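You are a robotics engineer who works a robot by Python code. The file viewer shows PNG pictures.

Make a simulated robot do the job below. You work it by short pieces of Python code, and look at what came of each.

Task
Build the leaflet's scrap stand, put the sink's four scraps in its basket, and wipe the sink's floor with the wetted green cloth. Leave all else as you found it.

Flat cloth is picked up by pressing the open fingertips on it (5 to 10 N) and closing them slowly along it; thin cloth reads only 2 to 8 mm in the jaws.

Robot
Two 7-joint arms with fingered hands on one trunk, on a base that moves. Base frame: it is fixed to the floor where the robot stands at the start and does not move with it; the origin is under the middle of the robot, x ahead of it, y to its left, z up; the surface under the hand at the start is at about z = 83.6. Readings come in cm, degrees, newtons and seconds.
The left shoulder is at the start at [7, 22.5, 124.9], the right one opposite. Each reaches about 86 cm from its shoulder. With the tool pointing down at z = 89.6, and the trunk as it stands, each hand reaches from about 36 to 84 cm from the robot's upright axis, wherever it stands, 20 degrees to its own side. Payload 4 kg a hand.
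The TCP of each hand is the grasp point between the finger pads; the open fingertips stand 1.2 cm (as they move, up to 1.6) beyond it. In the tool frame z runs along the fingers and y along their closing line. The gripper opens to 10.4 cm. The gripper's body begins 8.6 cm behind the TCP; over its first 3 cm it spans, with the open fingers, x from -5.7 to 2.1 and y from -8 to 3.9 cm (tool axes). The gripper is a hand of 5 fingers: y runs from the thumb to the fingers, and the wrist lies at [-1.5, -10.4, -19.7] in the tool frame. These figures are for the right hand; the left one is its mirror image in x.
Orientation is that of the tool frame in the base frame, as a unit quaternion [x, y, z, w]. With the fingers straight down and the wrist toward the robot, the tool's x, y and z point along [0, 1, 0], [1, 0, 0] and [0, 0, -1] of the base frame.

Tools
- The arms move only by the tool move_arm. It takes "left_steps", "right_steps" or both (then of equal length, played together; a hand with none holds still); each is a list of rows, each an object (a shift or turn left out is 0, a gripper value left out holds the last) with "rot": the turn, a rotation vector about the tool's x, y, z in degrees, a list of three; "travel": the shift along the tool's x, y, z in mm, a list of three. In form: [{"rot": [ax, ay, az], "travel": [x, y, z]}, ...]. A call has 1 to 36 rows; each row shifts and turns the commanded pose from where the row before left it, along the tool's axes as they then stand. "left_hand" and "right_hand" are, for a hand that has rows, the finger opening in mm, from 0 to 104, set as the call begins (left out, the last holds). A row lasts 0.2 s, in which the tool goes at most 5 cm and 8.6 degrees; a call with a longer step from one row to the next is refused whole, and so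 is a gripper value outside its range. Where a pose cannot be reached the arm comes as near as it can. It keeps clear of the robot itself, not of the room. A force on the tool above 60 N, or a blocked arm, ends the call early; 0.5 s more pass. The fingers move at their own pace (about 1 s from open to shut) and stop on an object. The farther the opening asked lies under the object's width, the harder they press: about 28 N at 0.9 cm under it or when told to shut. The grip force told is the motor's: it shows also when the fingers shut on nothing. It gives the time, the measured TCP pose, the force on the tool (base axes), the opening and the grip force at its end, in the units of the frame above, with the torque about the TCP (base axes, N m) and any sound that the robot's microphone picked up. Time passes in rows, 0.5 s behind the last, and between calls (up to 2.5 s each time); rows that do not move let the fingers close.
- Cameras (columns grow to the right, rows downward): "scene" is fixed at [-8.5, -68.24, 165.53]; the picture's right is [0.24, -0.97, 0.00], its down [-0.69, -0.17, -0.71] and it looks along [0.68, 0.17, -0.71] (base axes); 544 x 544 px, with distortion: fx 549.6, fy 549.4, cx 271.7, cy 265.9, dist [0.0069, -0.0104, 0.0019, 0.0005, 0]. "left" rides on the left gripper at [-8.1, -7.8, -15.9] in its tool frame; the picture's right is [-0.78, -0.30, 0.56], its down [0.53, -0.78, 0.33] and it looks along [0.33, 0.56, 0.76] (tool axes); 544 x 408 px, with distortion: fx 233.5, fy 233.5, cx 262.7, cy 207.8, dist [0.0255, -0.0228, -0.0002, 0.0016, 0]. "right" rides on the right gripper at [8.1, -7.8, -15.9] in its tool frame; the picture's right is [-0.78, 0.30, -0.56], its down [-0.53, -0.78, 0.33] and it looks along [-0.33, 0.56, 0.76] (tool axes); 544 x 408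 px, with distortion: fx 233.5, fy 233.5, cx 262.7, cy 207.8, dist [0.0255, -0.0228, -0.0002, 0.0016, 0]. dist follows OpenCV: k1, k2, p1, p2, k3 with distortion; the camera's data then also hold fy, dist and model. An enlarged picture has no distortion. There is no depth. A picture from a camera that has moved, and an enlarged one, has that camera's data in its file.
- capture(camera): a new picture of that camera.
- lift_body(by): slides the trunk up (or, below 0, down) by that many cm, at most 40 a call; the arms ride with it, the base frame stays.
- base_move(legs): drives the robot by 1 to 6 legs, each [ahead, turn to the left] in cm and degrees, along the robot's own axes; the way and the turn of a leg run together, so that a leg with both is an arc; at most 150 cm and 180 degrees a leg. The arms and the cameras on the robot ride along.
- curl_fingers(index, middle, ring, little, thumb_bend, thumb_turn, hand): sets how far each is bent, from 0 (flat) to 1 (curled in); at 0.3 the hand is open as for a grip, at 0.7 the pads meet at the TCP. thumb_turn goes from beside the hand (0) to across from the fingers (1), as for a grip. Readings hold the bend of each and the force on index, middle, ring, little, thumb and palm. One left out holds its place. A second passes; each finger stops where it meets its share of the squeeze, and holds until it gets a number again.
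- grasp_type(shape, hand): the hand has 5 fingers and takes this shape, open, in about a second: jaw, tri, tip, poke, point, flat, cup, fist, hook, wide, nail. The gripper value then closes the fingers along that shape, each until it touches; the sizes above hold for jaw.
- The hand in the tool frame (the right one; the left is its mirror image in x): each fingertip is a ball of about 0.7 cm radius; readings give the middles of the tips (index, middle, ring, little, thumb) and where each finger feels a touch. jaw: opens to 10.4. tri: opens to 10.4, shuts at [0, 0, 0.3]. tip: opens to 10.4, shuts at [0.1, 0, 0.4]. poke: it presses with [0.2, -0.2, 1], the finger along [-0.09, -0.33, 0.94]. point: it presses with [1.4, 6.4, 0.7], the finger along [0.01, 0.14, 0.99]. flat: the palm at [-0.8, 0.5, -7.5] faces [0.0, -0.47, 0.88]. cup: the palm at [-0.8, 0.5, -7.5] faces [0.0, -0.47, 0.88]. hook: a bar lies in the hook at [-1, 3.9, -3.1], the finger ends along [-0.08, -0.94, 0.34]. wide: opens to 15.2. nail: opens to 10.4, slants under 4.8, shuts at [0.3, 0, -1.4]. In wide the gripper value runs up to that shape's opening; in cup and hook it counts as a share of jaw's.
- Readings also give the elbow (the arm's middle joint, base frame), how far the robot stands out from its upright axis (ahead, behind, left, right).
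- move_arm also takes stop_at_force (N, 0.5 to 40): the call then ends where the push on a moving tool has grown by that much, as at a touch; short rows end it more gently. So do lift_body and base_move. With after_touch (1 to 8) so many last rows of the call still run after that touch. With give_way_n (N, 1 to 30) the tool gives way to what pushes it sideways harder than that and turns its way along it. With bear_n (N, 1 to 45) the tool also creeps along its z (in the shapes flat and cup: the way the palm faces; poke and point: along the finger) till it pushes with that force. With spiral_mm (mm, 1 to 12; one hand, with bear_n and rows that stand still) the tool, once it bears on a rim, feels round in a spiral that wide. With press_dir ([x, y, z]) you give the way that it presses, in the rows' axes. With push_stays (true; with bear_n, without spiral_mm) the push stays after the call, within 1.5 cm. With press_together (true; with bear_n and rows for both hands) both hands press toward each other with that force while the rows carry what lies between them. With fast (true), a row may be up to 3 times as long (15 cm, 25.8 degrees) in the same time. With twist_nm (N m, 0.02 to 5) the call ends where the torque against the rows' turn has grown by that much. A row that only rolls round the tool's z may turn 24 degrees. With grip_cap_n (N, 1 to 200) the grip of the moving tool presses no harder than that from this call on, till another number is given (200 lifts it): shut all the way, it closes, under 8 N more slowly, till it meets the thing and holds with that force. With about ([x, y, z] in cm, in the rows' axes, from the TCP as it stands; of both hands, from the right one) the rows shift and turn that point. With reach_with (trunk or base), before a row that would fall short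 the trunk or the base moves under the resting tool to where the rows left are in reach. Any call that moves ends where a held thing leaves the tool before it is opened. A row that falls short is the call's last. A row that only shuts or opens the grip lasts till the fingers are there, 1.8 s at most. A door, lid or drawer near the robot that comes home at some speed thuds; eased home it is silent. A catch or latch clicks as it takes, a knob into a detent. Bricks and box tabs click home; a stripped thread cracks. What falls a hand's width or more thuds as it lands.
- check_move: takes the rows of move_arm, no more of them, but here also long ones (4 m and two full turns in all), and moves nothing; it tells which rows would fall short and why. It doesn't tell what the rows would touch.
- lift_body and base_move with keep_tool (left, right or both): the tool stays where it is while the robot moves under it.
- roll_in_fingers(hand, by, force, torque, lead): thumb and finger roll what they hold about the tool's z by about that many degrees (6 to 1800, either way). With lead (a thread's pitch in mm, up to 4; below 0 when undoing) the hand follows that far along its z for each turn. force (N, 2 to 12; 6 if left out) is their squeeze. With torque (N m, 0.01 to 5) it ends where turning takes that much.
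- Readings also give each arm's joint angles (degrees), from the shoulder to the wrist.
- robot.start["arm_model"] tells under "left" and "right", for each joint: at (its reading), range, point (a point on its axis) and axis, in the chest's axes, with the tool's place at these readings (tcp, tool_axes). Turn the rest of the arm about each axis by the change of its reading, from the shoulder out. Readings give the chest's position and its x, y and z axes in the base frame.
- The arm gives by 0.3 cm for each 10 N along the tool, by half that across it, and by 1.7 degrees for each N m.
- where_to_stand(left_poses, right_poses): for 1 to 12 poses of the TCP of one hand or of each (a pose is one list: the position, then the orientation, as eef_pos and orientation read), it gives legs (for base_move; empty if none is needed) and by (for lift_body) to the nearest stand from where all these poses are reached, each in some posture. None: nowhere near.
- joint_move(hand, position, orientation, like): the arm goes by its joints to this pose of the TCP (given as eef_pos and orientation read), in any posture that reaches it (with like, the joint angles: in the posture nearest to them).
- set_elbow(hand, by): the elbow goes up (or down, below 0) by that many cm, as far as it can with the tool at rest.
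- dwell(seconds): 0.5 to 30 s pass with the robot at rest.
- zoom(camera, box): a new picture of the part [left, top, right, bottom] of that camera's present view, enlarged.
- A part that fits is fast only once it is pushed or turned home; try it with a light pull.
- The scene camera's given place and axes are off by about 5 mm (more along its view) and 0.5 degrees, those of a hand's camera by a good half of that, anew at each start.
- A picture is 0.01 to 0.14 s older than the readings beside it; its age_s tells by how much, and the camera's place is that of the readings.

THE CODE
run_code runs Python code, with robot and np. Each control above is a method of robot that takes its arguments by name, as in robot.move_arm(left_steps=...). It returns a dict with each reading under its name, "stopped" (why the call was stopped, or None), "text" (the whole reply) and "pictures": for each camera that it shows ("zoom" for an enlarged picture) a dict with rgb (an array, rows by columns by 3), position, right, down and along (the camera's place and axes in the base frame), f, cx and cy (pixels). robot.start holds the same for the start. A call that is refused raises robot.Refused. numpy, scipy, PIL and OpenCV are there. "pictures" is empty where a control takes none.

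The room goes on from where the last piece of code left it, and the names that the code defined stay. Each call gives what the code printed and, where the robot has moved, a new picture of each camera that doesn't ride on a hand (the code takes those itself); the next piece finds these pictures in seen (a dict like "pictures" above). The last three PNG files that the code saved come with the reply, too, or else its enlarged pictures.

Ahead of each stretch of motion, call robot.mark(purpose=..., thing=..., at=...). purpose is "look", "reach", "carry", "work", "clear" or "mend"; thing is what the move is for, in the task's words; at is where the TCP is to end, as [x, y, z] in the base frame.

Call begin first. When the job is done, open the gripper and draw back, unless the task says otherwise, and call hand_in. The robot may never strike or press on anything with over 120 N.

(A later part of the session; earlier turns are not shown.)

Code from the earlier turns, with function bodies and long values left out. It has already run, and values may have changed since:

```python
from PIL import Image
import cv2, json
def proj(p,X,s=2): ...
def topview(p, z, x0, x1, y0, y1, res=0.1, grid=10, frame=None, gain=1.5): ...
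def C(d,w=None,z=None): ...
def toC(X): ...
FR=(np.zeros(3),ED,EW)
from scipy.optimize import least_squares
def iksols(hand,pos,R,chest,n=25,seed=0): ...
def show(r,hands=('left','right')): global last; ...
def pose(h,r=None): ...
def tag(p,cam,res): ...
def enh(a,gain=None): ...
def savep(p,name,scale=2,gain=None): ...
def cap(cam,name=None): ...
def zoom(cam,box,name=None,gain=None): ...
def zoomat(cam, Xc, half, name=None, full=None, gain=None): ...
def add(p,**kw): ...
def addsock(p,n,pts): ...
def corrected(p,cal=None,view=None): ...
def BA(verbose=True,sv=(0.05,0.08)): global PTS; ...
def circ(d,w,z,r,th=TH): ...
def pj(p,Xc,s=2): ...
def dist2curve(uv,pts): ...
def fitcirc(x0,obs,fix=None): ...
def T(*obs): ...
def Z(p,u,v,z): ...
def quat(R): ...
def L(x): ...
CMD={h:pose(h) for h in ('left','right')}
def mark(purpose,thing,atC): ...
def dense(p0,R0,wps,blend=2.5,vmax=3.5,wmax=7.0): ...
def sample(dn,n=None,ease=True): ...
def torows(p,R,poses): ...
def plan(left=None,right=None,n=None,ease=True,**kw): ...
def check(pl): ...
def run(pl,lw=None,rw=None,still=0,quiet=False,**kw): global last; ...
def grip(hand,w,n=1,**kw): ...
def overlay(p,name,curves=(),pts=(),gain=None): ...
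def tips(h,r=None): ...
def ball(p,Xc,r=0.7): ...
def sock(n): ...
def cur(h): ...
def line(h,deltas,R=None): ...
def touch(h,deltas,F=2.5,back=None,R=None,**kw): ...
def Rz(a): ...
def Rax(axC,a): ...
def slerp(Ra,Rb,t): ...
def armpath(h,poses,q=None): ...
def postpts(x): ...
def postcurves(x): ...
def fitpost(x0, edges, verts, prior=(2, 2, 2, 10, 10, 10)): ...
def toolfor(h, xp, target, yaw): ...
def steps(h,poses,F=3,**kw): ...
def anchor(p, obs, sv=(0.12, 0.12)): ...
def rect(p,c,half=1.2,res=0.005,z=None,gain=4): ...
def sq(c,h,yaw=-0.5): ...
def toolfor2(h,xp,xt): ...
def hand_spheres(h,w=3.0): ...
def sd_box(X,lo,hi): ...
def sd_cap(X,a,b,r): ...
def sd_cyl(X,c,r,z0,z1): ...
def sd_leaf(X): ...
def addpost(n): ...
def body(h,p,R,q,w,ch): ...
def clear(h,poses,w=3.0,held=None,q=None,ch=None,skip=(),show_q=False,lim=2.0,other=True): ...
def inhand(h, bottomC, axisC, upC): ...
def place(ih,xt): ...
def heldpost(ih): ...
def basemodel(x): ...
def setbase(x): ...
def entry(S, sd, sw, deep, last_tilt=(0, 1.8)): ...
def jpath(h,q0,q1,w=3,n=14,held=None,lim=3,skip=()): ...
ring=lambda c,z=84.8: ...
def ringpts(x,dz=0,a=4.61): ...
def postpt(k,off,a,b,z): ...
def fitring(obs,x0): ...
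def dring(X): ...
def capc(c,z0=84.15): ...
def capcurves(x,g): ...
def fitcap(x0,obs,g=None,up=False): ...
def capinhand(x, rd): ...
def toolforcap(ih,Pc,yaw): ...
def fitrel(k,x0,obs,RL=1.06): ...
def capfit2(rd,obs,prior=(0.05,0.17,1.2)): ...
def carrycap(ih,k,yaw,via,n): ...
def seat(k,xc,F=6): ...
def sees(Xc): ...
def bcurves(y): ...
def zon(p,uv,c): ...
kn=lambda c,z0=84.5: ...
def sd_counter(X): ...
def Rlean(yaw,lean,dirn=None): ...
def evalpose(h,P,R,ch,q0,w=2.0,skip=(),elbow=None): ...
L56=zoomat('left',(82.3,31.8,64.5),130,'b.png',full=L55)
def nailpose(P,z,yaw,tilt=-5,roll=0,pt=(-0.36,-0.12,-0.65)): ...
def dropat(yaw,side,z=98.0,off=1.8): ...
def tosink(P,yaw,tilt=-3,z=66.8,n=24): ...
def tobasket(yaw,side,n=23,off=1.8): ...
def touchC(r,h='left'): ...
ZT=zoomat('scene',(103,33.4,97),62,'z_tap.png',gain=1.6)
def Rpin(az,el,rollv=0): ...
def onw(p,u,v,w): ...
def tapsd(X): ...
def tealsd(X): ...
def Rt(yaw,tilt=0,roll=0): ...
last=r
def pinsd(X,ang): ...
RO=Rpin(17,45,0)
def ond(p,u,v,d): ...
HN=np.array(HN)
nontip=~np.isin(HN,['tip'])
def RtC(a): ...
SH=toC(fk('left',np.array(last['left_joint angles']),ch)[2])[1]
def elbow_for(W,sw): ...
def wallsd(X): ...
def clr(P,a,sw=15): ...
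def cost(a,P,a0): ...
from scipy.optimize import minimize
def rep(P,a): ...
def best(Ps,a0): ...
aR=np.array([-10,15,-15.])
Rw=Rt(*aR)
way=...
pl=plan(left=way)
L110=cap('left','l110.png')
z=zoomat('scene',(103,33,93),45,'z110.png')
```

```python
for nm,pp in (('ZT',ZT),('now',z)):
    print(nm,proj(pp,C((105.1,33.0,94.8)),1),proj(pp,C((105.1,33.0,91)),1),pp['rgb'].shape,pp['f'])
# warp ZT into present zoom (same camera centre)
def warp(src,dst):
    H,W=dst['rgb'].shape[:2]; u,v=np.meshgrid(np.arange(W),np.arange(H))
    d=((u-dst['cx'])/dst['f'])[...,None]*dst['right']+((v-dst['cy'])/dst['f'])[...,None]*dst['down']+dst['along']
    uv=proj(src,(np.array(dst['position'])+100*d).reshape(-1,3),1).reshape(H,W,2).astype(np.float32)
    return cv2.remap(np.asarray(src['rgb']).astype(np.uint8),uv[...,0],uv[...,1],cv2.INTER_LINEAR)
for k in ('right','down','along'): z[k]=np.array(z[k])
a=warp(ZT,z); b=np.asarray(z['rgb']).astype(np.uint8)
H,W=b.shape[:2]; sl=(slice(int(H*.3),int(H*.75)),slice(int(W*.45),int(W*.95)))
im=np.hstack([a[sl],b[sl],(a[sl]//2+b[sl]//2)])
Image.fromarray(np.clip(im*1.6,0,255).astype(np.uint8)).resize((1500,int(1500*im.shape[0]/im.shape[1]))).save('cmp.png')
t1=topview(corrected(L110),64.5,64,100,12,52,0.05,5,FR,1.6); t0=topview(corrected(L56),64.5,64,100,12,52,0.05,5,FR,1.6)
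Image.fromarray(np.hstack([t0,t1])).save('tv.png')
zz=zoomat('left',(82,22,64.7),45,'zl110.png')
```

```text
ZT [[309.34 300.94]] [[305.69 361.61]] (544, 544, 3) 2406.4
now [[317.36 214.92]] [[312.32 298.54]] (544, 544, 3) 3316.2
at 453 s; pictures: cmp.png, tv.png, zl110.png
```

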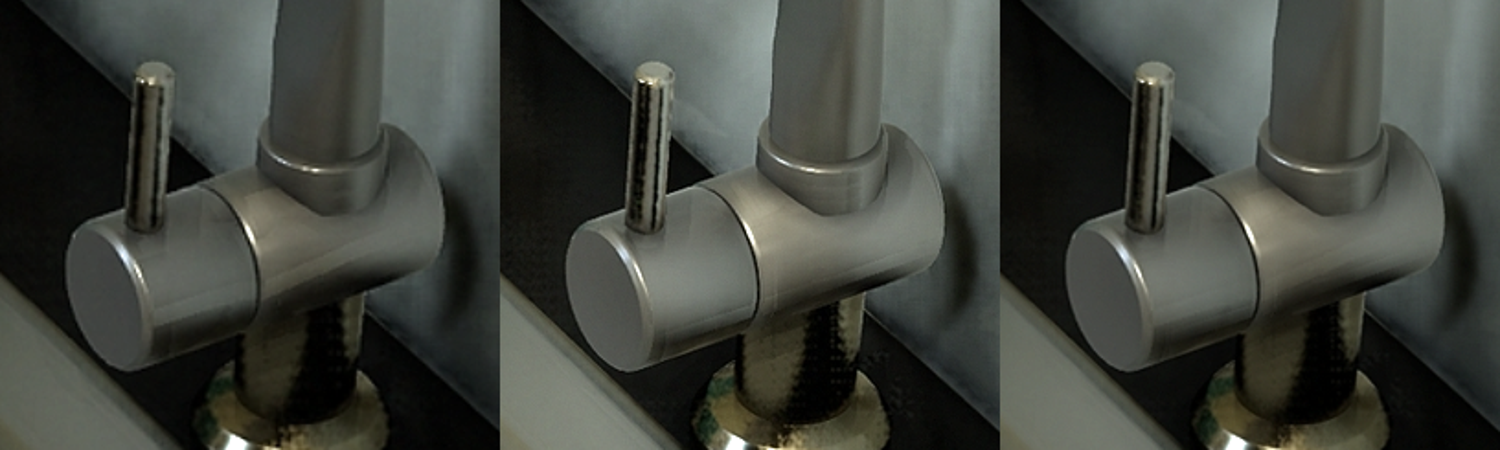

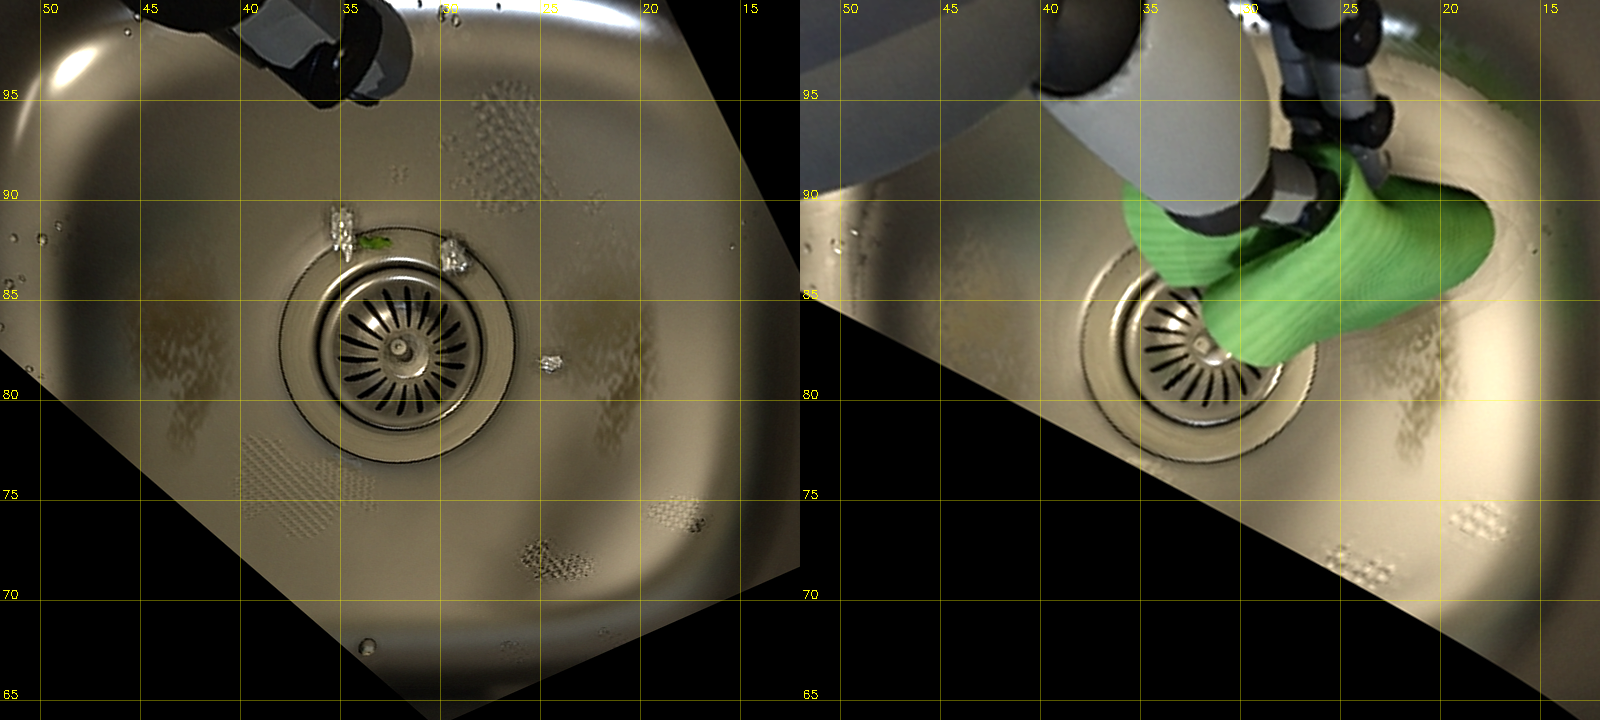

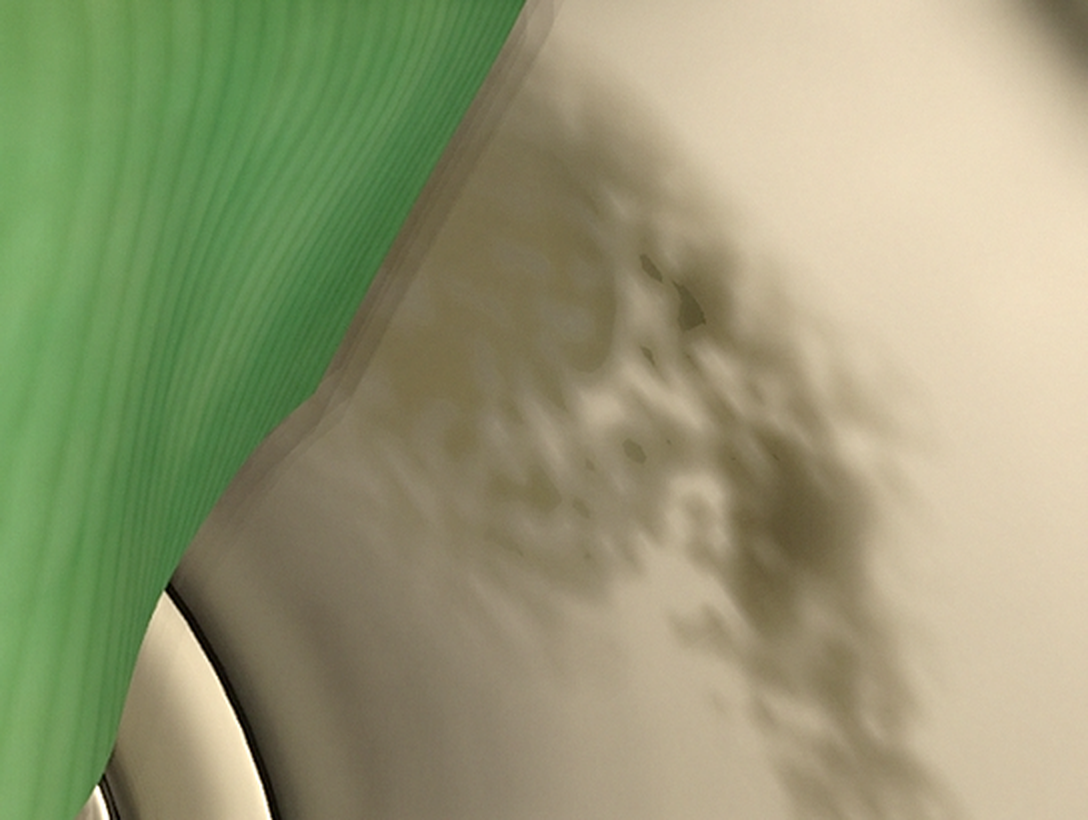

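```python
mark('carry','wetted green cloth',(88,22,68.2))
pl=plan(left=[((89.8,22.6,74.5),Rw),((88,22,68.2),Rw)],vmax=2.2)
print(len(pl['left']))
q=clear('left',pl['left'],w=0.5,lim=3.0)
r=run(pl,still=2)
L111=cap('left','l111.png')
z=zoomat('scene',(86,24,70),50,'z111.png')
```

```text
7
clearances<3: {('counter', 'tip'): (2.1, 6)}
t 454.6 stopped None base [17.27, -12.79, -69.4] chest [16.95, -13.01, 119.68]
left C [88.06 22.14 68.2 ] y [ 0.94 -0.2  -0.26] z [-0.3  -0.21 -0.93] F [-1.48  0.35  1.2 ] T [-0.01 -0.04  0.  ] w 0.0 g 13.1 ff [0.1, 0.0, 0.0, 0.0, 0.0, 0.0]
   q [53.3, 58.6, -92.9, 60.3, 105.1, -26.3, 9.4] elbow [ 62.07  38.89 108.27]
   >> left joints allow a turn about the tool's z of: [0.0, 0.0]
   err [0.06 0.14 0.  ] [-0.31  0.14 -0.13] rows 7
at 455 s; pictures: scene, l111.png, z111.png
```

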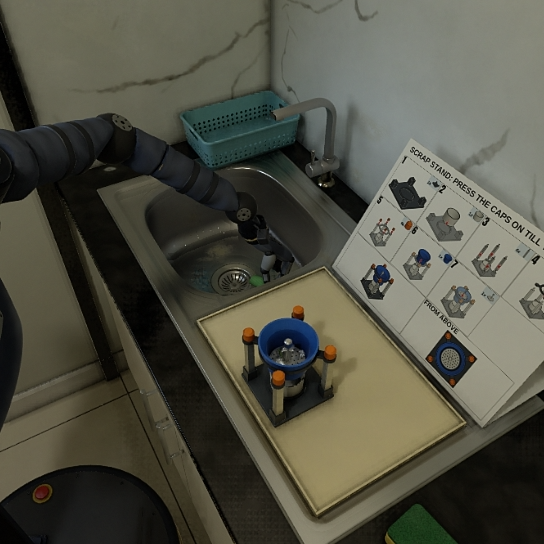

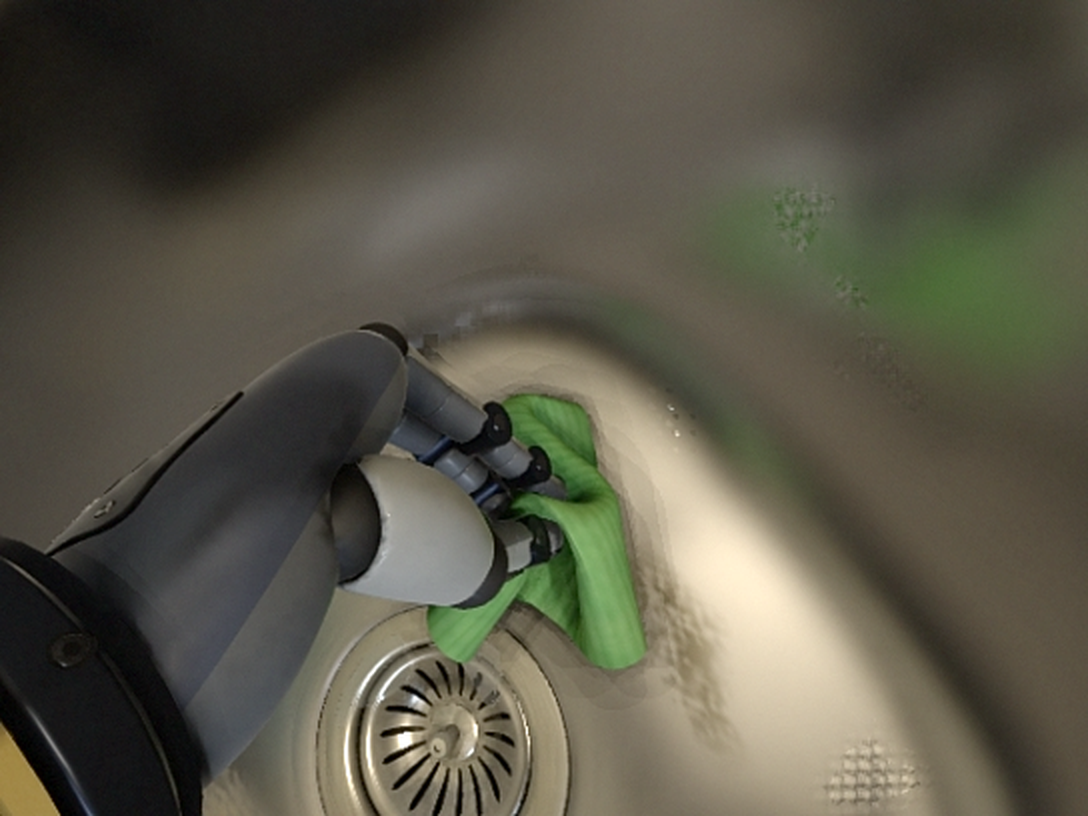

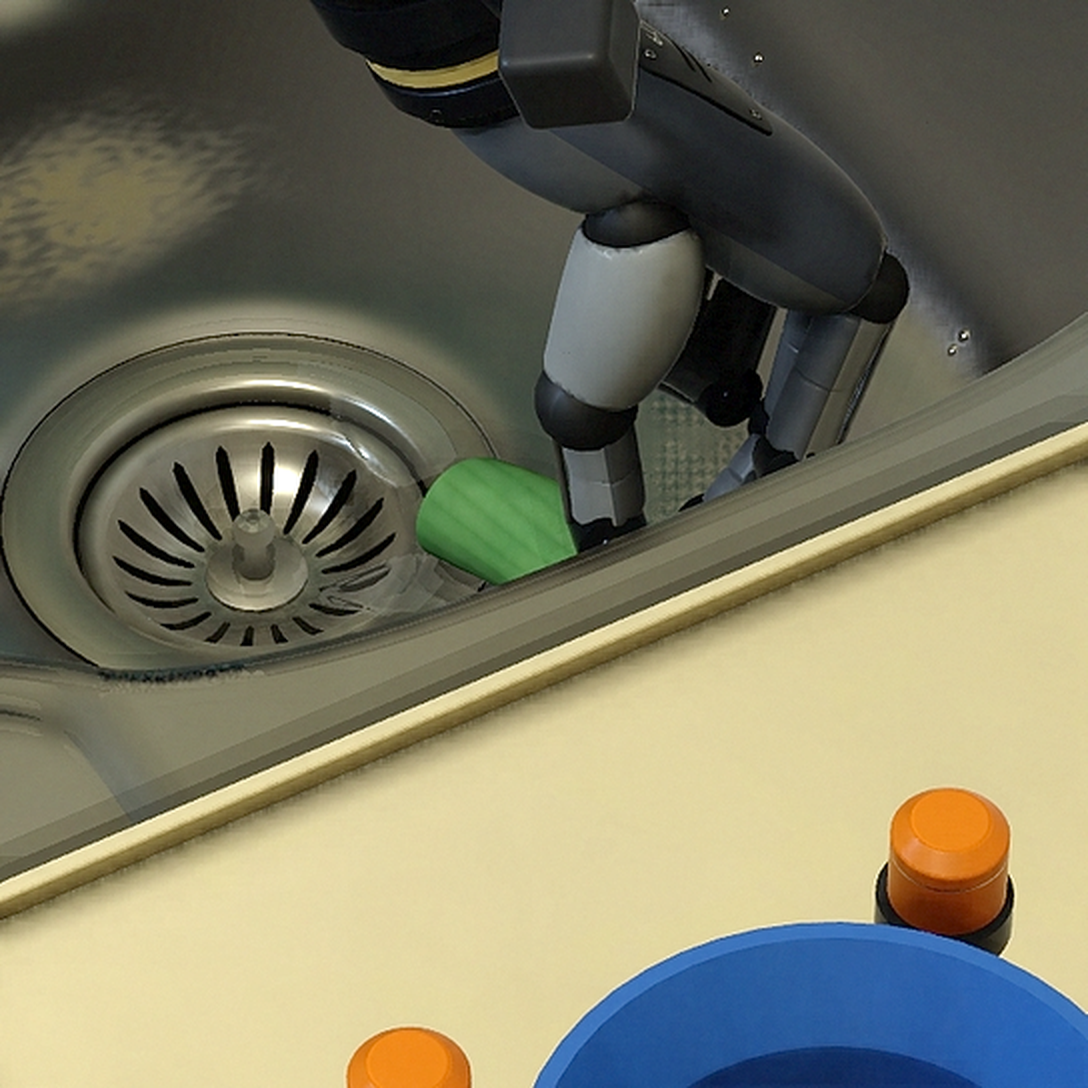

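```python
print(last['text'])
def wipeplan(pts,step=1.8,lead=0,blend=1.2):
    # pts: list of ((d,w),a); constant z from CMD
    z0=toC(CMD['left'][0])[2]
    way=[((P[0],P[1],z0),Rt(*a)) for P,a in pts]
    pl=plan(left=way,ease=False,vmax=step,blend=blend,wmax=6.0)
    if lead: pl['left']=[CMD['left']]*lead+pl['left']
    return pl
def lowered(pl,z=66.3): return [(np.array([p[0],p[1],z]),R) for p,R in pl['left']]
aN=np.array([-8,20,-15.])
pl=wipeplan([((77,21.8),aN),((77,20),aN),((88.5,20),aR)],lead=3)
print(len(pl['left']))
q=clear('left',lowered(pl),w=0.5,lim=3.0,show_q=3)
```

```text
time_s: 454.6
left_eef_pos: [77.92, -46.61, 68.2]
left_orientation: [0.937, 0.294, -0.166, -0.085]
left_ft_force: [-0.8, 1.3, 1.2]
left_mean force: [-0.45, 0.1, -0.06]
left_ft_torque: [-0.03, -0.02, 0.0]
left_width: 0.0
left_gripper_force: 13.1
left_shape: tri
left_bend: [0.71, 0.71, 1.0, 1.0, 0.7, 1.0]
left_finger forces: [0.1, 0.0, 0.0, 0.0, 0.0, 0.0]
left_fingertips: [[-0.92, 0.21, 0.42], [1.22, 0.14, 0.49], [2.49, -0.43, -6.62], [3.74, -0.47, -7.02], [-0.06, -1.18, 0.42]]
left_joint angles: [53.3, 58.6, -92.9, 60.3, 105.1, -26.3, 9.4]
left_elbow: [71.39, -16.39, 108.27]
right_eef_pos: [-8.74, -65.7, 98.92]
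right_orientation: [0.911, 0.413, 0.002, -0.001]
right_ft_force: [-0.5, 0.7, 0.7]
right_mean force: [0.18, 0.06, 0.06]
right_ft_torque: [-0.01, 0.01, -0.01]
right_width: 2.99
right_gripper_force: 0.1
right_shape: tri
right_bend: [0.58, 0.58, 0.95, 0.96, 0.58, 1.0]
right_finger forces: [0.1, 0.1, 0.0, 0.0, 0.1, 0.0]
right_fingertips: [[0.84, 2.14, 0.45], [-0.85, 2.17, 0.46], [-2.54, -0.71, -5.43], [-3.65, -0.76, -6.22], [0.05, -2.28, 0.34]]
right_joint angles: [-13.6, 58.6, 36.5, 118.2, 81.2, -85.2, -16.6]
right_elbow: [-29.07, -35.42, 103.62]
left joints allow a turn about the tool's z of: [0.0, 0.0]
trunk travel left (down, up): [-69.3, 24.7]
robot x, y, heading: [17.27, -12.79, -69.4]
stands out: [58.4, 27.0, 56.1, 58.2]
chest position: [16.95, -13.01, 119.68]
chest axes: [[0.3511, -0.9363, 0.0], [0.9363, 0.3511, 0.0001], [-0.0001, -0.0001, 1.0]]
17
0 [88.  22.  66.3] [ 51.  56. -92.  57. 107. -25.   7.] 0.0 0.0 elb [ 62.  38. 107.]
3 [86.3 22.  66.3] [ 52.  58. -95.  62. 103. -24.  13.] 0.0 0.0 elb [ 62.  39. 108.]
6 [81.1 21.9 66.3] [  53.   64. -101.   75.   89.  -21.   31.] 0.0 0.0 elb [ 60.  41. 110.]
9 [77.  20.7 66.3] [  52.   66. -102.   83.   73.  -21.   48.] 0.0 0.0 elb [ 60.  42. 110.]
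12 [81.6 20.  66.3] [ 53.  62. -99.  74.  85. -22.  36.] 0.0 0.0 elb [ 61.  40. 109.]
15 [86.8 20.  66.3] [ 52.  56. -93.  61.  98. -25.  17.] 0.0 0.0 elb [ 62.  38. 107.]
16 [88.5 20.  66.3] [ 51.  54. -90.  56. 102. -26.  11.] 0.0 0.0 elb [ 62.  37. 107.]
clearances<3: {('counter', 'tip'): (0.1, 4), ('counter', 'fing'): (1.0, 8), ('counter', 'thumb'): (2.8, 16), ('counter', 'ring'): (2.8, 9), ('counter', 'cam'): (2.9, 10)}
at 455 s; pictures: none, as the robot has not moved
```

```python
def wipe(pl,F=8,**kw):
    R=CMD['left'][1]; pd=R.T@np.array([0,0,-1.])
    end=pl['left'][-1]
    r=run(pl,bear_n=F,press_dir=[round(float(x),4) for x in pd],**kw)
    print('bend',r['left_bend'],'tips',r['left_fingertips'])
    return r
check(pl)
mark('work',"sink's floor",(88.5,20,66.3))
r=wipe(pl,8)
L112=cap('left','l112.png')
t1=topview(corrected(L112),64.5,70,95,14,34,0.03,5,FR,1.6); t0=topview(corrected(L111),64.5,70,95,14,34,0.03,5,FR,1.6)
Image.fromarray(np.hstack([t0,t1])).save('tv.png')
```

```text
every row is in reach
left fingertips at the last pose, as now bent (base frame): [[76.1, -49.0, 68.0], [77.6, -47.7, 67.4], [80.9, -47.0, 73.8], [82.0, -46.2, 73.9], [76.0, -47.3, 68.1]]
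t 458.5 stopped None base [17.27, -12.79, -69.4] chest [16.85, -12.96, 119.74]
left C [88.42 20.21 67.13] y [ 0.94 -0.21 -0.26] z [-0.3  -0.21 -0.93] F [-3.32  0.49  8.8 ] T [-0.01  0.08  0.  ] w 0.0 g 28.0 ff [0.1, 0.0, 0.1, 0.0, 0.1, 0.0]
   q [51.4, 55.0, -89.4, 57.2, 102.5, -27.4, 10.4] elbow [ 62.32  37.6  106.54]
   >> left joints allow a turn about the tool's z of: [0.0, 0.0]
   err [-0.08  0.21 -1.07] [-0.54  0.21 -0.36] rows 17
bend [0.7, 0.71, 1.0, 1.0, 0.7, 1.0] tips [[-0.92, 0.21, 0.42], [0.9, 0.08, 0.55], [2.49, -0.42, -6.5], [3.68, -0.64, -7.04], [-0.05, -1.07, 0.43]]
at 459 s; pictures: scene, l112.png, tv.png
```

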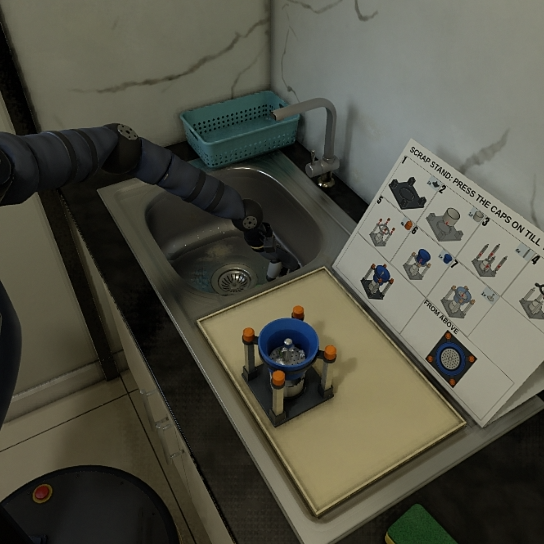

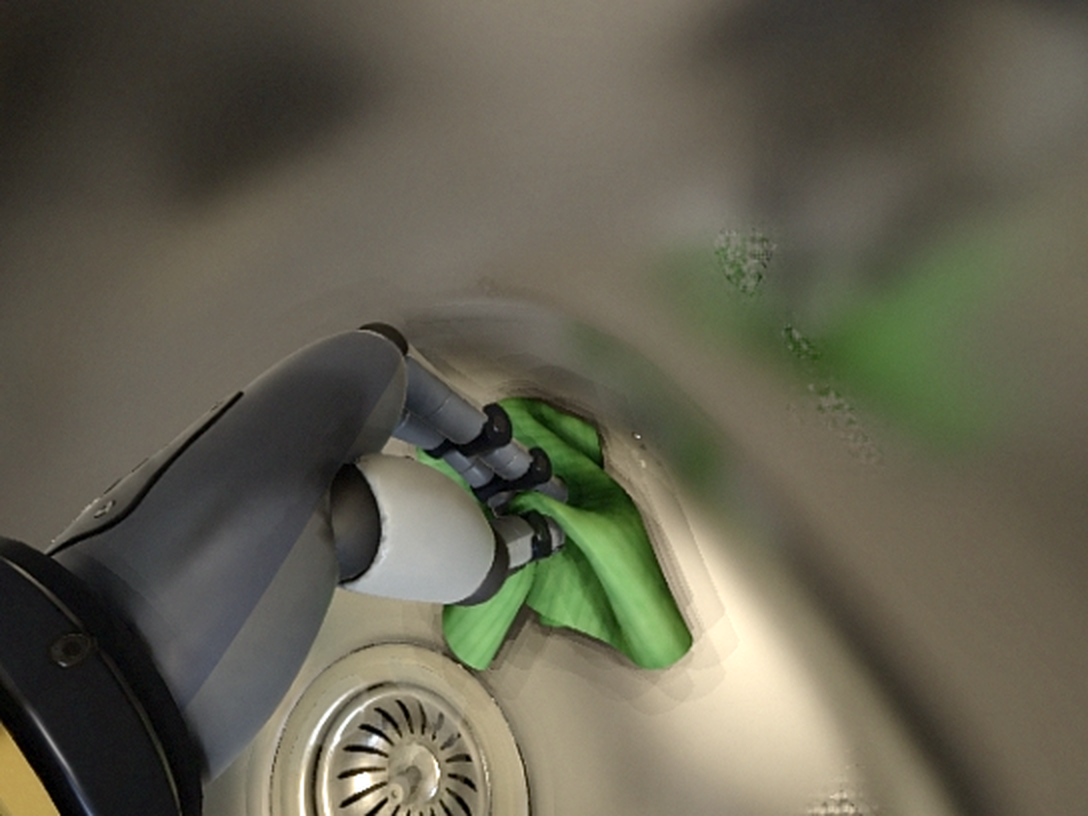

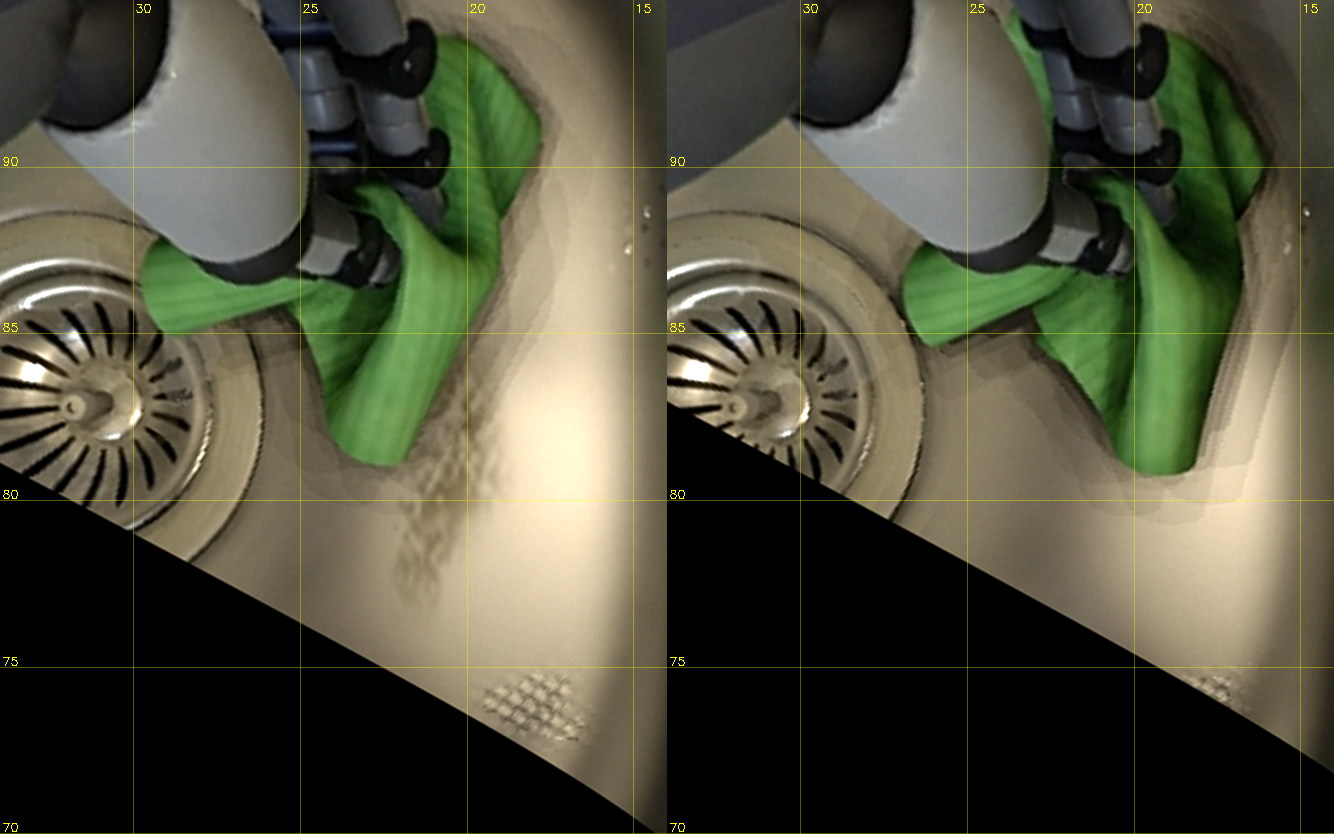

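```python
def resample(pts,step):
    pts=np.array(pts,float); s=np.r_[0,np.cumsum(np.linalg.norm(np.diff(pts,axis=0),axis=1))]
    n=int(np.ceil(s[-1]/step)); t=np.linspace(0,s[-1],n+1)
    return np.stack([np.interp(t,s,pts[:,i]) for i in range(2)],1)
def optpath(Ps,astart,aprior,lam=1/9.):
    n=len(Ps); A0=np.array(aprior,float)
    def res(x):
        A=np.vstack([astart,x.reshape(-1,3)]); out=[]
        for P,a in zip(Ps[1:],A[1:]):
            dh,df,D,lowf,W,E,M=clr(P,a)
            out+= [np.maximum(2.8-dh[nontip],0),np.maximum(3.4-df,0),[max(D-61.5,0)],[2*max(0.6-lowf,0)],[(a[1]-12)/40,a[2]/40]]
        out.append((np.diff(A,axis=0)*lam*np.array([0.5,1,1])).ravel())
        return np.concatenate(out)
    from scipy.sparse import lil_matrix
    s=least_squares(res,A0[1:].ravel(),max_nfev=25,diff_step=None,x_scale=10.0)
    return np.vstack([astart,s.x.reshape(-1,3)]),s.cost
import time
P1=resample([(88.4,20.2),(91.3,22),(92.5,26),(92.7,32),(92.2,38),(90.5,42),(87,44),(82,44.5),(77,43.8)],3.2)
for nm,(ym,ye) in {'hi':(45,50),'lo':(0,-15)}.items():
    t=np.linspace(0,1,len(P1))
    A0=np.stack([np.interp(t,[0,.35,1],[-10,ym,ye]),np.interp(t,[0,.35,.7,1],[15,7,8,18]),np.interp(t,[0,.35,.7,1],[-15,-12,8,15])],1)
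    t0=time.time(); A,c=optpath(P1,aR,A0); print(nm,c,time.time()-t0)
    for P,a in zip(P1,A): print('  ',rep(tuple(P.round(1).tolist()),a))
    globals()['A_'+nm]=A
```

```text
hi 3.017267160720261 4.488274574279785
   P(88.4, 20.2) a[-10, 15, -15] hand 3.1(cam) tip 4.7 fore 9.2 D 58.6 low 0.8 W[85. 28. 87.]
   P(91.1, 21.9) a[6, 11, -13] hand 2.9(cam) tip 4.7 fore 8.8 D 58.2 low 0.9 W[84. 27. 86.]
   P(92.1, 24.8) a[21, 7, -12] hand 2.5(fing) tip 4.7 fore 7.9 D 57.2 low 1.1 W[83. 27. 86.]
   P(92.6, 27.9) a[35, 5, -11] hand 2.4(fing) tip 4.5 fore 7.6 D 57.2 low 1.2 W[82. 27. 86.]
   P(92.7, 31.1) a[44, 4, -9] hand 2.5(fing) tip 4.3 fore 7.8 D 57.7 low 1.3 W[83. 28. 86.]
   P(92.5, 34.3) a[51, 3, -7] hand 2.8(fing) tip 4.4 fore 8.1 D 58.4 low 1.3 W[84. 30. 86.]
   P(92.2, 37.4) a[58, 3, -5] hand 3.3(cam) tip 4.7 fore 8.3 D 59.3 low 1.4 W[84. 31. 86.]
   P(91.2, 40.4) a[65, 2, -4] hand 2.8(cam) tip 4.7 fore 8.2 D 59.7 low 1.4 W[84. 33. 86.]
   P(89.3, 42.7) a[72, 0, -2] hand 3.1(cam) tip 4.7 fore 7.7 D 59.6 low 1.5 W[84. 33. 86.]
   P(86.4, 44.1) a[79, -2, -1] hand 2.6(ring) tip 4.7 fore 6.8 D 58.8 low 1.6 W[83. 33. 85.]
   P(83.3, 44.4) a[84, -4, 0] hand 2.5(fing) tip 4.7 fore 5.9 D 57.3 low 1.6 W[81. 33. 85.]
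   P(80.1, 44.2) a[86, -3, 1] hand 2.7(fing) tip 4.7 fore 4.6 D 55.3 low 1.6 W[78. 33. 85.]
   P(77.0, 43.8) a[88, -2, 2] hand 2.8(little) tip 4.7 fore 3.4 D 53.4 low 1.6 W[76. 33. 85.]
lo 3.1543415830255603 3.1853959560394287
   P(88.4, 20.2) a[-10, 15, -15] hand 3.1(cam) tip 4.7 fore 9.2 D 58.6 low 0.8 W[85. 28. 87.]
   P(91.1, 21.9) a[-6, 8, -11] hand 3.0(fing) tip 4.7 fore 8.8 D 58.5 low 1.1 W[84. 28. 86.]
   P(92.1, 24.8) a[-3, 1, -7] hand 2.6(fing) tip 4.7 fore 7.4 D 57.6 low 1.4 W[82. 29. 86.]
   P(92.6, 27.9) a[-2, -4, -3] hand 2.4(fing) tip 4.7 fore 6.2 D 57.3 low 1.6 W[81. 31. 85.]
   P(92.7, 31.1) a[-2, -5, 0] hand 2.4(fing) tip 4.7 fore 5.6 D 57.5 low 1.5 W[81. 33. 85.]
   P(92.5, 34.3) a[-4, -4, 3] hand 2.5(fing) tip 4.7 fore 5.7 D 58.1 low 1.6 W[81. 36. 85.]
   P(92.2, 37.4) a[-7, -2, 5] hand 2.7(fing) tip 4.7 fore 6.1 D 59.0 low 1.5 W[81. 38. 85.]
   P(91.2, 40.4) a[-11, 2, 8] hand 2.7(little) tip 4.7 fore 6.4 D 59.5 low 1.3 W[81. 41. 86.]
   P(89.3, 42.7) a[-16, 6, 11] hand 2.5(little) tip 4.7 fore 5.2 D 59.3 low 1.2 W[81. 43. 86.]
   P(86.4, 44.1) a[-19, 10, 12] hand 2.6(little) tip 4.7 fore 4.6 D 58.2 low 1.0 W[79. 44. 87.]
   P(83.3, 44.4) a[-21, 14, 12] hand 2.7(little) tip 4.4 fore 4.2 D 56.7 low 0.9 W[77. 44. 87.]
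   P(80.1, 44.2) a[-20, 17, 11] hand 2.8(little) tip 4.6 fore 3.6 D 55.0 low 0.8 W[75. 43. 88.]
   P(77.0, 43.8) a[-18, 21, 10] hand 3.1(little) tip 4.7 fore 3.2 D 53.4 low 0.6 W[74. 42. 88.]
at 459 s; pictures: none, as the robot has not moved
```

```python
def densify(Ps,A,step=1.8):
    from scipy.interpolate import PchipInterpolator
    Ps=np.array(Ps); A=np.array(A)
    ds=np.maximum(np.linalg.norm(np.diff(Ps,axis=0),axis=1)/step,np.linalg.norm(np.diff(A,axis=0),axis=1)/6.0)
    s=np.r_[0,np.cumsum(ds)]; n=int(np.ceil(s[-1])); t=np.linspace(0,s[-1],n+1)[1:]
    return PchipInterpolator(s,Ps)(t),PchipInterpolator(s,A)(t)
def aspl(Pd,Ad,z=None):
    z=z if z is not None else toC(CMD['left'][0])[2]
    return {'left':[(C((P[0],P[1],z)),Rt(*a)) for P,a in zip(Pd,Ad)]}
for nm in ('hi','lo'):
    Pd,Ad=densify(P1,globals()['A_'+nm]); pl=aspl(Pd,Ad); print(nm,len(Pd))
    q=clear('left',lowered(pl,66.8),w=0.5,lim=3.0,show_q=3)
P2=resample([(77,43.8),(74.5,42),(73,38),(72.5,32),(73,26),(75,22.5),(78,23.3),(82,23.6),(87,23.6)],3.2)
for nm,(ym,ye) in {'hi':(55,15),'lo':(-10,-5)}.items():
    t=np.linspace(0,1,len(P2)); st=globals()['A_'+nm][-1]
    A0=np.stack([np.interp(t,[0,.3,.6,1],[st[0],ym,ym,ye]),np.interp(t,[0,.35,.7,1],[st[1],22,22,12]),np.interp(t,[0,.35,.7,1],[st[2],5,-5,-10])],1)
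    A,c=optpath(P2,st,A0); print(nm,c)
    for P,a in zip(P2,A): print('  ',rep(tuple(P.round(1).tolist()),a))
    globals()['B_'+nm]=A
```

```text
hi 24
0 [89.6 20.7 66.8] [ 53.  55. -93.  57.  95. -24.  23.] 0.0 0.1 elb [ 62.  37. 107.]
3 [91.6 23.  66.8] [ 52.  56. -93.  60.  60. -23.  70.] 0.0 0.1 elb [ 62.  38. 107.]
6 [92.4 26.7 66.8] [ 47.  57. -86.  63.  39. -34. 100.] 0.0 0.0 elb [ 61.  38. 106.]
9 [92.7 31.7 66.8] [ 46.  56. -84.  60.  38. -43. 110.] 0.0 0.0 elb [ 61.  38. 106.]
12 [92.3 36.9 66.8] [ 46.  56. -84.  54.  43. -49. 110.] 0.0 0.0 elb [ 61.  38. 106.]
15 [90.3 41.7 66.8] [ 45.  57. -83.  52.  45. -55. 115.] 0.0 0.0 elb [ 61.  39. 106.]
18 [85.7 44.2 66.8] [ 43.  59. -84.  57.  45. -66. 127.] 0.0 0.0 elb [ 60.  40. 106.]
21 [80.5 44.3 66.8] [ 40.  64. -84.  69.  46. -72. 136.] 0.0 0.0 elb [ 58.  42. 108.]
23 [77.  43.8 66.8] [ 38.  68. -84.  76.  47. -73. 141.] 0.0 0.0 elb [ 57.  44. 109.]
clearances<3: {('counter', 'tip'): (0.7, 0), ('counter', 'fing'): (1.8, 0), ('counter', 'thumb'): (2.6, 19), ('counter', 'cam'): (2.9, 14), ('counter', 'ring'): (2.7, 19), ('counter', 'little'): (2.8, 23)}
lo 21
0 [90.2 21.  66.8] [ 53.  54. -93.  57.  95. -22.  19.] 0.0 0.1 elb [ 62.  37. 107.]
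3 [92.3 25.7 66.8] [ 43.  58. -81.  62.  44. -18.  61.] 0.0 0.1 elb [ 60.  39. 106.]
6 [92.7 31.1 66.8] [ 35.  60. -72.  61.  26. -18.  71.] 0.0 0.0 elb [ 58.  41. 105.]
9 [92.4 36.5 66.8] [ 43.  63. -87.  57.  41. -12.  58.] 0.0 0.1 elb [ 59.  42. 108.]
12 [90.5 41.5 66.8] [  64.   62. -128.   54.   70.   -2.   41.] 0.1 0.4 elb [ 62.  40. 111.]
15 [86.  44.1 66.8] [  75.   64. -147.   60.   54.    1.   56.] 0.1 0.7 elb [ 62.  41. 114.]
18 [80.6 44.3 66.8] [  79.   69. -147.   70.   79.   -7.   26.] 0.0 0.1 elb [ 60.  43. 116.]
20 [77.  43.8 66.8] [  79.   73. -145.   76.   72.  -13.   32.] 0.0 0.1 elb [ 59.  44. 116.]
clearances<3: {('counter', 'tip'): (0.6, 20), ('counter', 'fing'): (1.6, 20), ('counter', 'thumb'): (2.6, 7), ('counter', 'ring'): (2.8, 9), ('counter', 'little'): (2.6, 13), ('counter', 'flange'): (2.8, 16)}
hi 1.2309697693633361
   P(77.0, 43.8) a[88, -2, 2] hand 2.8(little) tip 4.7 fore 3.4 D 53.4 low 1.6 W[76. 33. 85.]
   P(74.6, 42.1) a[86, 1, 7] hand 2.4(little) tip 4.7 fore 3.4 D 52.2 low 1.4 W[75. 32. 86.]
   P(73.5, 39.3) a[83, 5, 9] hand 2.7(little) tip 4.7 fore 3.4 D 51.1 low 1.2 W[74. 31. 86.]
   P(72.9, 36.5) a[78, 8, 11] hand 2.7(little) tip 4.7 fore 3.4 D 50.1 low 1.1 W[74. 29. 87.]
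   P(72.6, 33.5) a[75, 11, 11] hand 2.6(little) tip 4.7 fore 3.3 D 49.2 low 1.0 W[73. 27. 87.]
   P(72.6, 30.6) a[73, 13, 10] hand 2.7(little) tip 4.7 fore 3.4 D 48.5 low 0.9 W[73. 25. 87.]
   P(72.9, 27.6) a[74, 15, 8] hand 2.8(little) tip 4.7 fore 3.6 D 48.2 low 0.9 W[73. 22. 88.]
   P(73.7, 24.8) a[74, 16, 6] hand 3.1(wrist) tip 4.7 fore 4.0 D 48.2 low 0.9 W[73. 20. 88.]
   P(75.3, 22.6) a[75, 18, 4] hand 2.8(wrist) tip 4.7 fore 4.8 D 49.1 low 0.8 W[74. 19. 88.]
   P(78.1, 23.3) a[76, 18, 2] hand 3.7(cam) tip 4.7 fore 6.3 D 50.7 low 0.9 W[76. 20. 88.]
   P(81.1, 23.5) a[76, 18, 0] hand 4.1(wrist) tip 4.7 fore 7.7 D 52.5 low 0.9 W[79. 20. 88.]
   P(84.0, 23.6) a[76, 18, -2] hand 4.0(cam) tip 4.7 fore 7.7 D 54.4 low 0.9 W[81. 20. 88.]
   P(87.0, 23.6) a[76, 19, -4] hand 2.7(cam) tip 4.7 fore 7.8 D 56.3 low 0.8 W[83. 21. 88.]
lo 1.1914675154090504
   P(77.0, 43.8) a[-18, 21, 10] hand 3.1(little) tip 4.7 fore 3.2 D 53.4 low 0.6 W[74. 42. 88.]
   P(74.6, 42.1) a[-18, 24, 7] hand 3.1(cam) tip 4.7 fore 3.2 D 52.5 low 0.6 W[73. 42. 88.]
   P(73.5, 39.3) a[-17, 26, 3] hand 2.8(cam) tip 4.7 fore 3.3 D 51.5 low 0.6 W[73. 40. 88.]
   P(72.9, 36.5) a[-17, 26, 1] hand 2.8(cam) tip 4.7 fore 3.3 D 50.8 low 0.6 W[73. 38. 88.]
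   P(72.6, 33.5) a[-17, 26, -1] hand 2.8(cam) tip 4.7 fore 3.3 D 50.0 low 0.6 W[73. 36. 88.]
   P(72.6, 30.6) a[-18, 26, -3] hand 2.8(cam) tip 4.7 fore 3.3 D 49.4 low 0.6 W[73. 33. 88.]
   P(72.9, 27.6) a[-17, 25, -5] hand 2.8(cam) tip 4.7 fore 3.4 D 49.1 low 0.6 W[73. 31. 88.]
   P(73.7, 24.8) a[-16, 23, -8] hand 2.8(cam) tip 4.7 fore 3.6 D 49.3 low 0.6 W[73. 29. 88.]
   P(75.3, 22.6) a[-16, 22, -10] hand 2.7(cam) tip 4.7 fore 4.4 D 50.1 low 0.6 W[75. 28. 88.]
   P(78.1, 23.3) a[-16, 21, -8] hand 3.8(cam) tip 4.7 fore 5.9 D 51.8 low 0.7 W[77. 28. 88.]
   P(81.1, 23.5) a[-16, 20, -7] hand 3.9(cam) tip 4.7 fore 7.2 D 53.7 low 0.7 W[79. 28. 88.]
   P(84.0, 23.6) a[-16, 19, -7] hand 3.8(cam) tip 4.7 fore 8.6 D 55.7 low 0.8 W[82. 28. 88.]
   P(87.0, 23.6) a[-16, 19, -6] hand 3.7(cam) tip 4.7 fore 9.8 D 58.0 low 0.8 W[85. 28. 88.]
at 459 s; pictures: none, as the robot has not moved
```

```python
Pa=np.vstack([P1,[(76,42.5),(77.5,41.3),(82,41.2),(87.5,41.3)]])
Aa=np.vstack([A_hi,[(84,1,4),(82,2,3),(80,2,1),(76,2,-2)]])
Aa[:,0]=np.minimum(Aa[:,0],82); Aa[9:13,2]+=1.5
Pa[0]=toC(CMD['left'][0])[:2]
for P,a in list(zip(Pa,Aa))[8:]: print('  ',rep(tuple(P.round(1).tolist()),a))
Pd,Ad=densify(Pa,Aa); pl=aspl(Pd,Ad); print(len(Pd))
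q=clear('left',lowered(pl,66.8),w=0.5,lim=3.0,show_q=4)
check(pl)
```

```text
P(89.3, 42.7) a[72, 0, -2] hand 3.1(cam) tip 4.7 fore 7.7 D 59.6 low 1.5 W[84. 33. 86.]
   P(86.4, 44.1) a[79, -2, 1] hand 2.6(ring) tip 4.7 fore 7.1 D 59.1 low 1.6 W[83. 33. 85.]
   P(83.3, 44.4) a[82, -4, 2] hand 2.5(fing) tip 4.7 fore 6.0 D 57.5 low 1.6 W[81. 33. 85.]
   P(80.1, 44.2) a[82, -3, 3] hand 2.7(fing) tip 4.7 fore 4.4 D 55.2 low 1.6 W[78. 33. 85.]
   P(77.0, 43.8) a[82, -2, 3] hand 2.6(little) tip 4.7 fore 3.1 D 52.9 low 1.6 W[75. 33. 85.]
   P(76.0, 42.5) a[82, 1, 4] hand 2.9(little) tip 4.7 fore 3.1 D 52.1 low 1.5 W[74. 33. 86.]
   P(77.5, 41.3) a[82, 2, 3] hand 4.4(thumb) tip 4.7 fore 4.0 D 52.7 low 1.4 W[76. 32. 86.]
   P(82.0, 41.2) a[80, 2, 1] hand 4.4(thumb) tip 4.7 fore 5.9 D 55.3 low 1.5 W[79. 32. 86.]
   P(87.5, 41.3) a[76, 2, -2] hand 3.9(cam) tip 4.7 fore 7.6 D 58.5 low 1.5 W[83. 32. 86.]
31
0 [89.6 20.7 66.8] [ 53.  55. -93.  57.  95. -24.  23.] 0.0 0.1 elb [ 62.  37. 107.]
4 [92.  24.3 66.8] [ 49.  56. -89.  62.  49. -27.  84.] 0.0 0.1 elb [ 61.  38. 107.]
8 [92.7 30.3 66.8] [ 46.  56. -84.  61.  37. -41. 109.] 0.0 0.0 elb [ 61.  38. 106.]
12 [92.2 37.5 66.8] [ 46.  56. -83.  54.  43. -49. 111.] 0.0 0.0 elb [ 61.  38. 106.]
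16 [88.4 43.3 66.8] [ 45.  57. -83.  53.  45. -60. 120.] 0.0 0.0 elb [ 60.  39. 106.]
20 [81.4 44.3 66.8] [ 41.  63. -85.  67.  45. -70. 132.] 0.0 0.0 elb [ 59.  42. 107.]
24 [76.7 41.6 66.8] [ 38.  69. -84.  79.  48. -70. 137.] 0.0 0.0 elb [ 57.  44. 109.]
28 [83.9 41.2 66.8] [ 43.  62. -83.  66.  47. -66. 128.] 0.0 0.0 elb [ 59.  41. 107.]
30 [87.5 41.3 66.8] [ 44.  59. -83.  57.  47. -62. 122.] 0.0 0.0 elb [ 60.  40. 107.]
clearances<3: {('counter', 'tip'): (0.7, 0), ('counter', 'fing'): (1.8, 0), ('counter', 'thumb'): (2.6, 19), ('counter', 'cam'): (2.8, 14), ('counter', 'ring'): (2.7, 19), ('counter', 'little'): (2.7, 23)}
every row is in reach
left fingertips at the last pose, as now bent (base frame): [[91.7, -33.4, 66.5], [90.7, -31.9, 66.4], [89.5, -30.5, 73.3], [88.7, -29.6, 73.8], [90.2, -33.4, 66.5]]
at 459 s; pictures: scene
```

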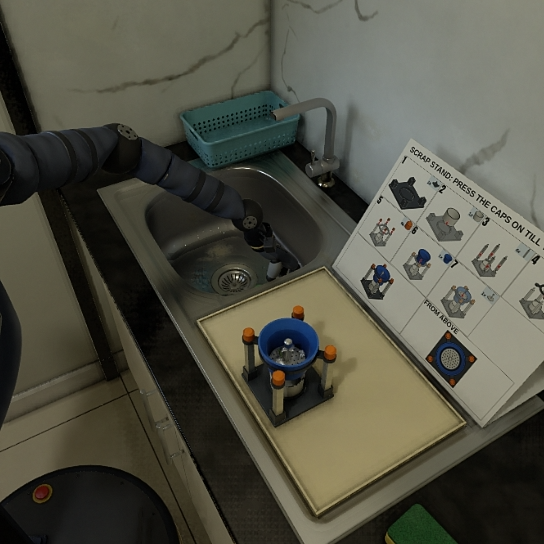

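```python
mark('work',"sink's floor",(88.4,43.3,66.8))
k=17
r=wipe({'left':pl['left'][:k]},8)
L113=cap('left','l113.png')
t1=topview(corrected(L113),64.5,64,100,12,52,0.05,5,FR,1.6)
Image.fromarray(t1).save('tv.png')
z=zoomat('scene',(84,38,66),55,'z113.png')
```

```text
t 462.4 stopped None base [17.28, -12.79, -69.4] chest [16.93, -13.02, 119.61]
left C [88.39 43.19 67.14] y [0.27 0.96 0.02] z [ 0.03  0.01 -1.  ] F [ 0.49 -0.64  0.1 ] T [-0.01  0.01 -0.01] w 0.0 g 12.4 ff [0.0, 0.0, 0.0, 0.0, 0.1, 0.0]
   q [45.2, 58.4, -83.8, 54.9, 45.0, -61.3, 120.9] elbow [ 60.27  39.53 106.28]
   >> left joints allow a turn about the tool's z of: [120.0, -30.0]
   err [-0.01 -0.09  0.01] [ 0.21 -0.2   0.04] rows 17
bend [0.7, 0.7, 1.0, 1.0, 0.7, 1.0] tips [[-1.01, 0.18, 0.4], [0.84, 0.35, 0.57], [2.52, -0.39, -6.57], [3.68, -0.53, -7.12], [0.12, -1.05, 0.4]]
at 462 s; pictures: scene, l113.png, tv.png, z113.png
```

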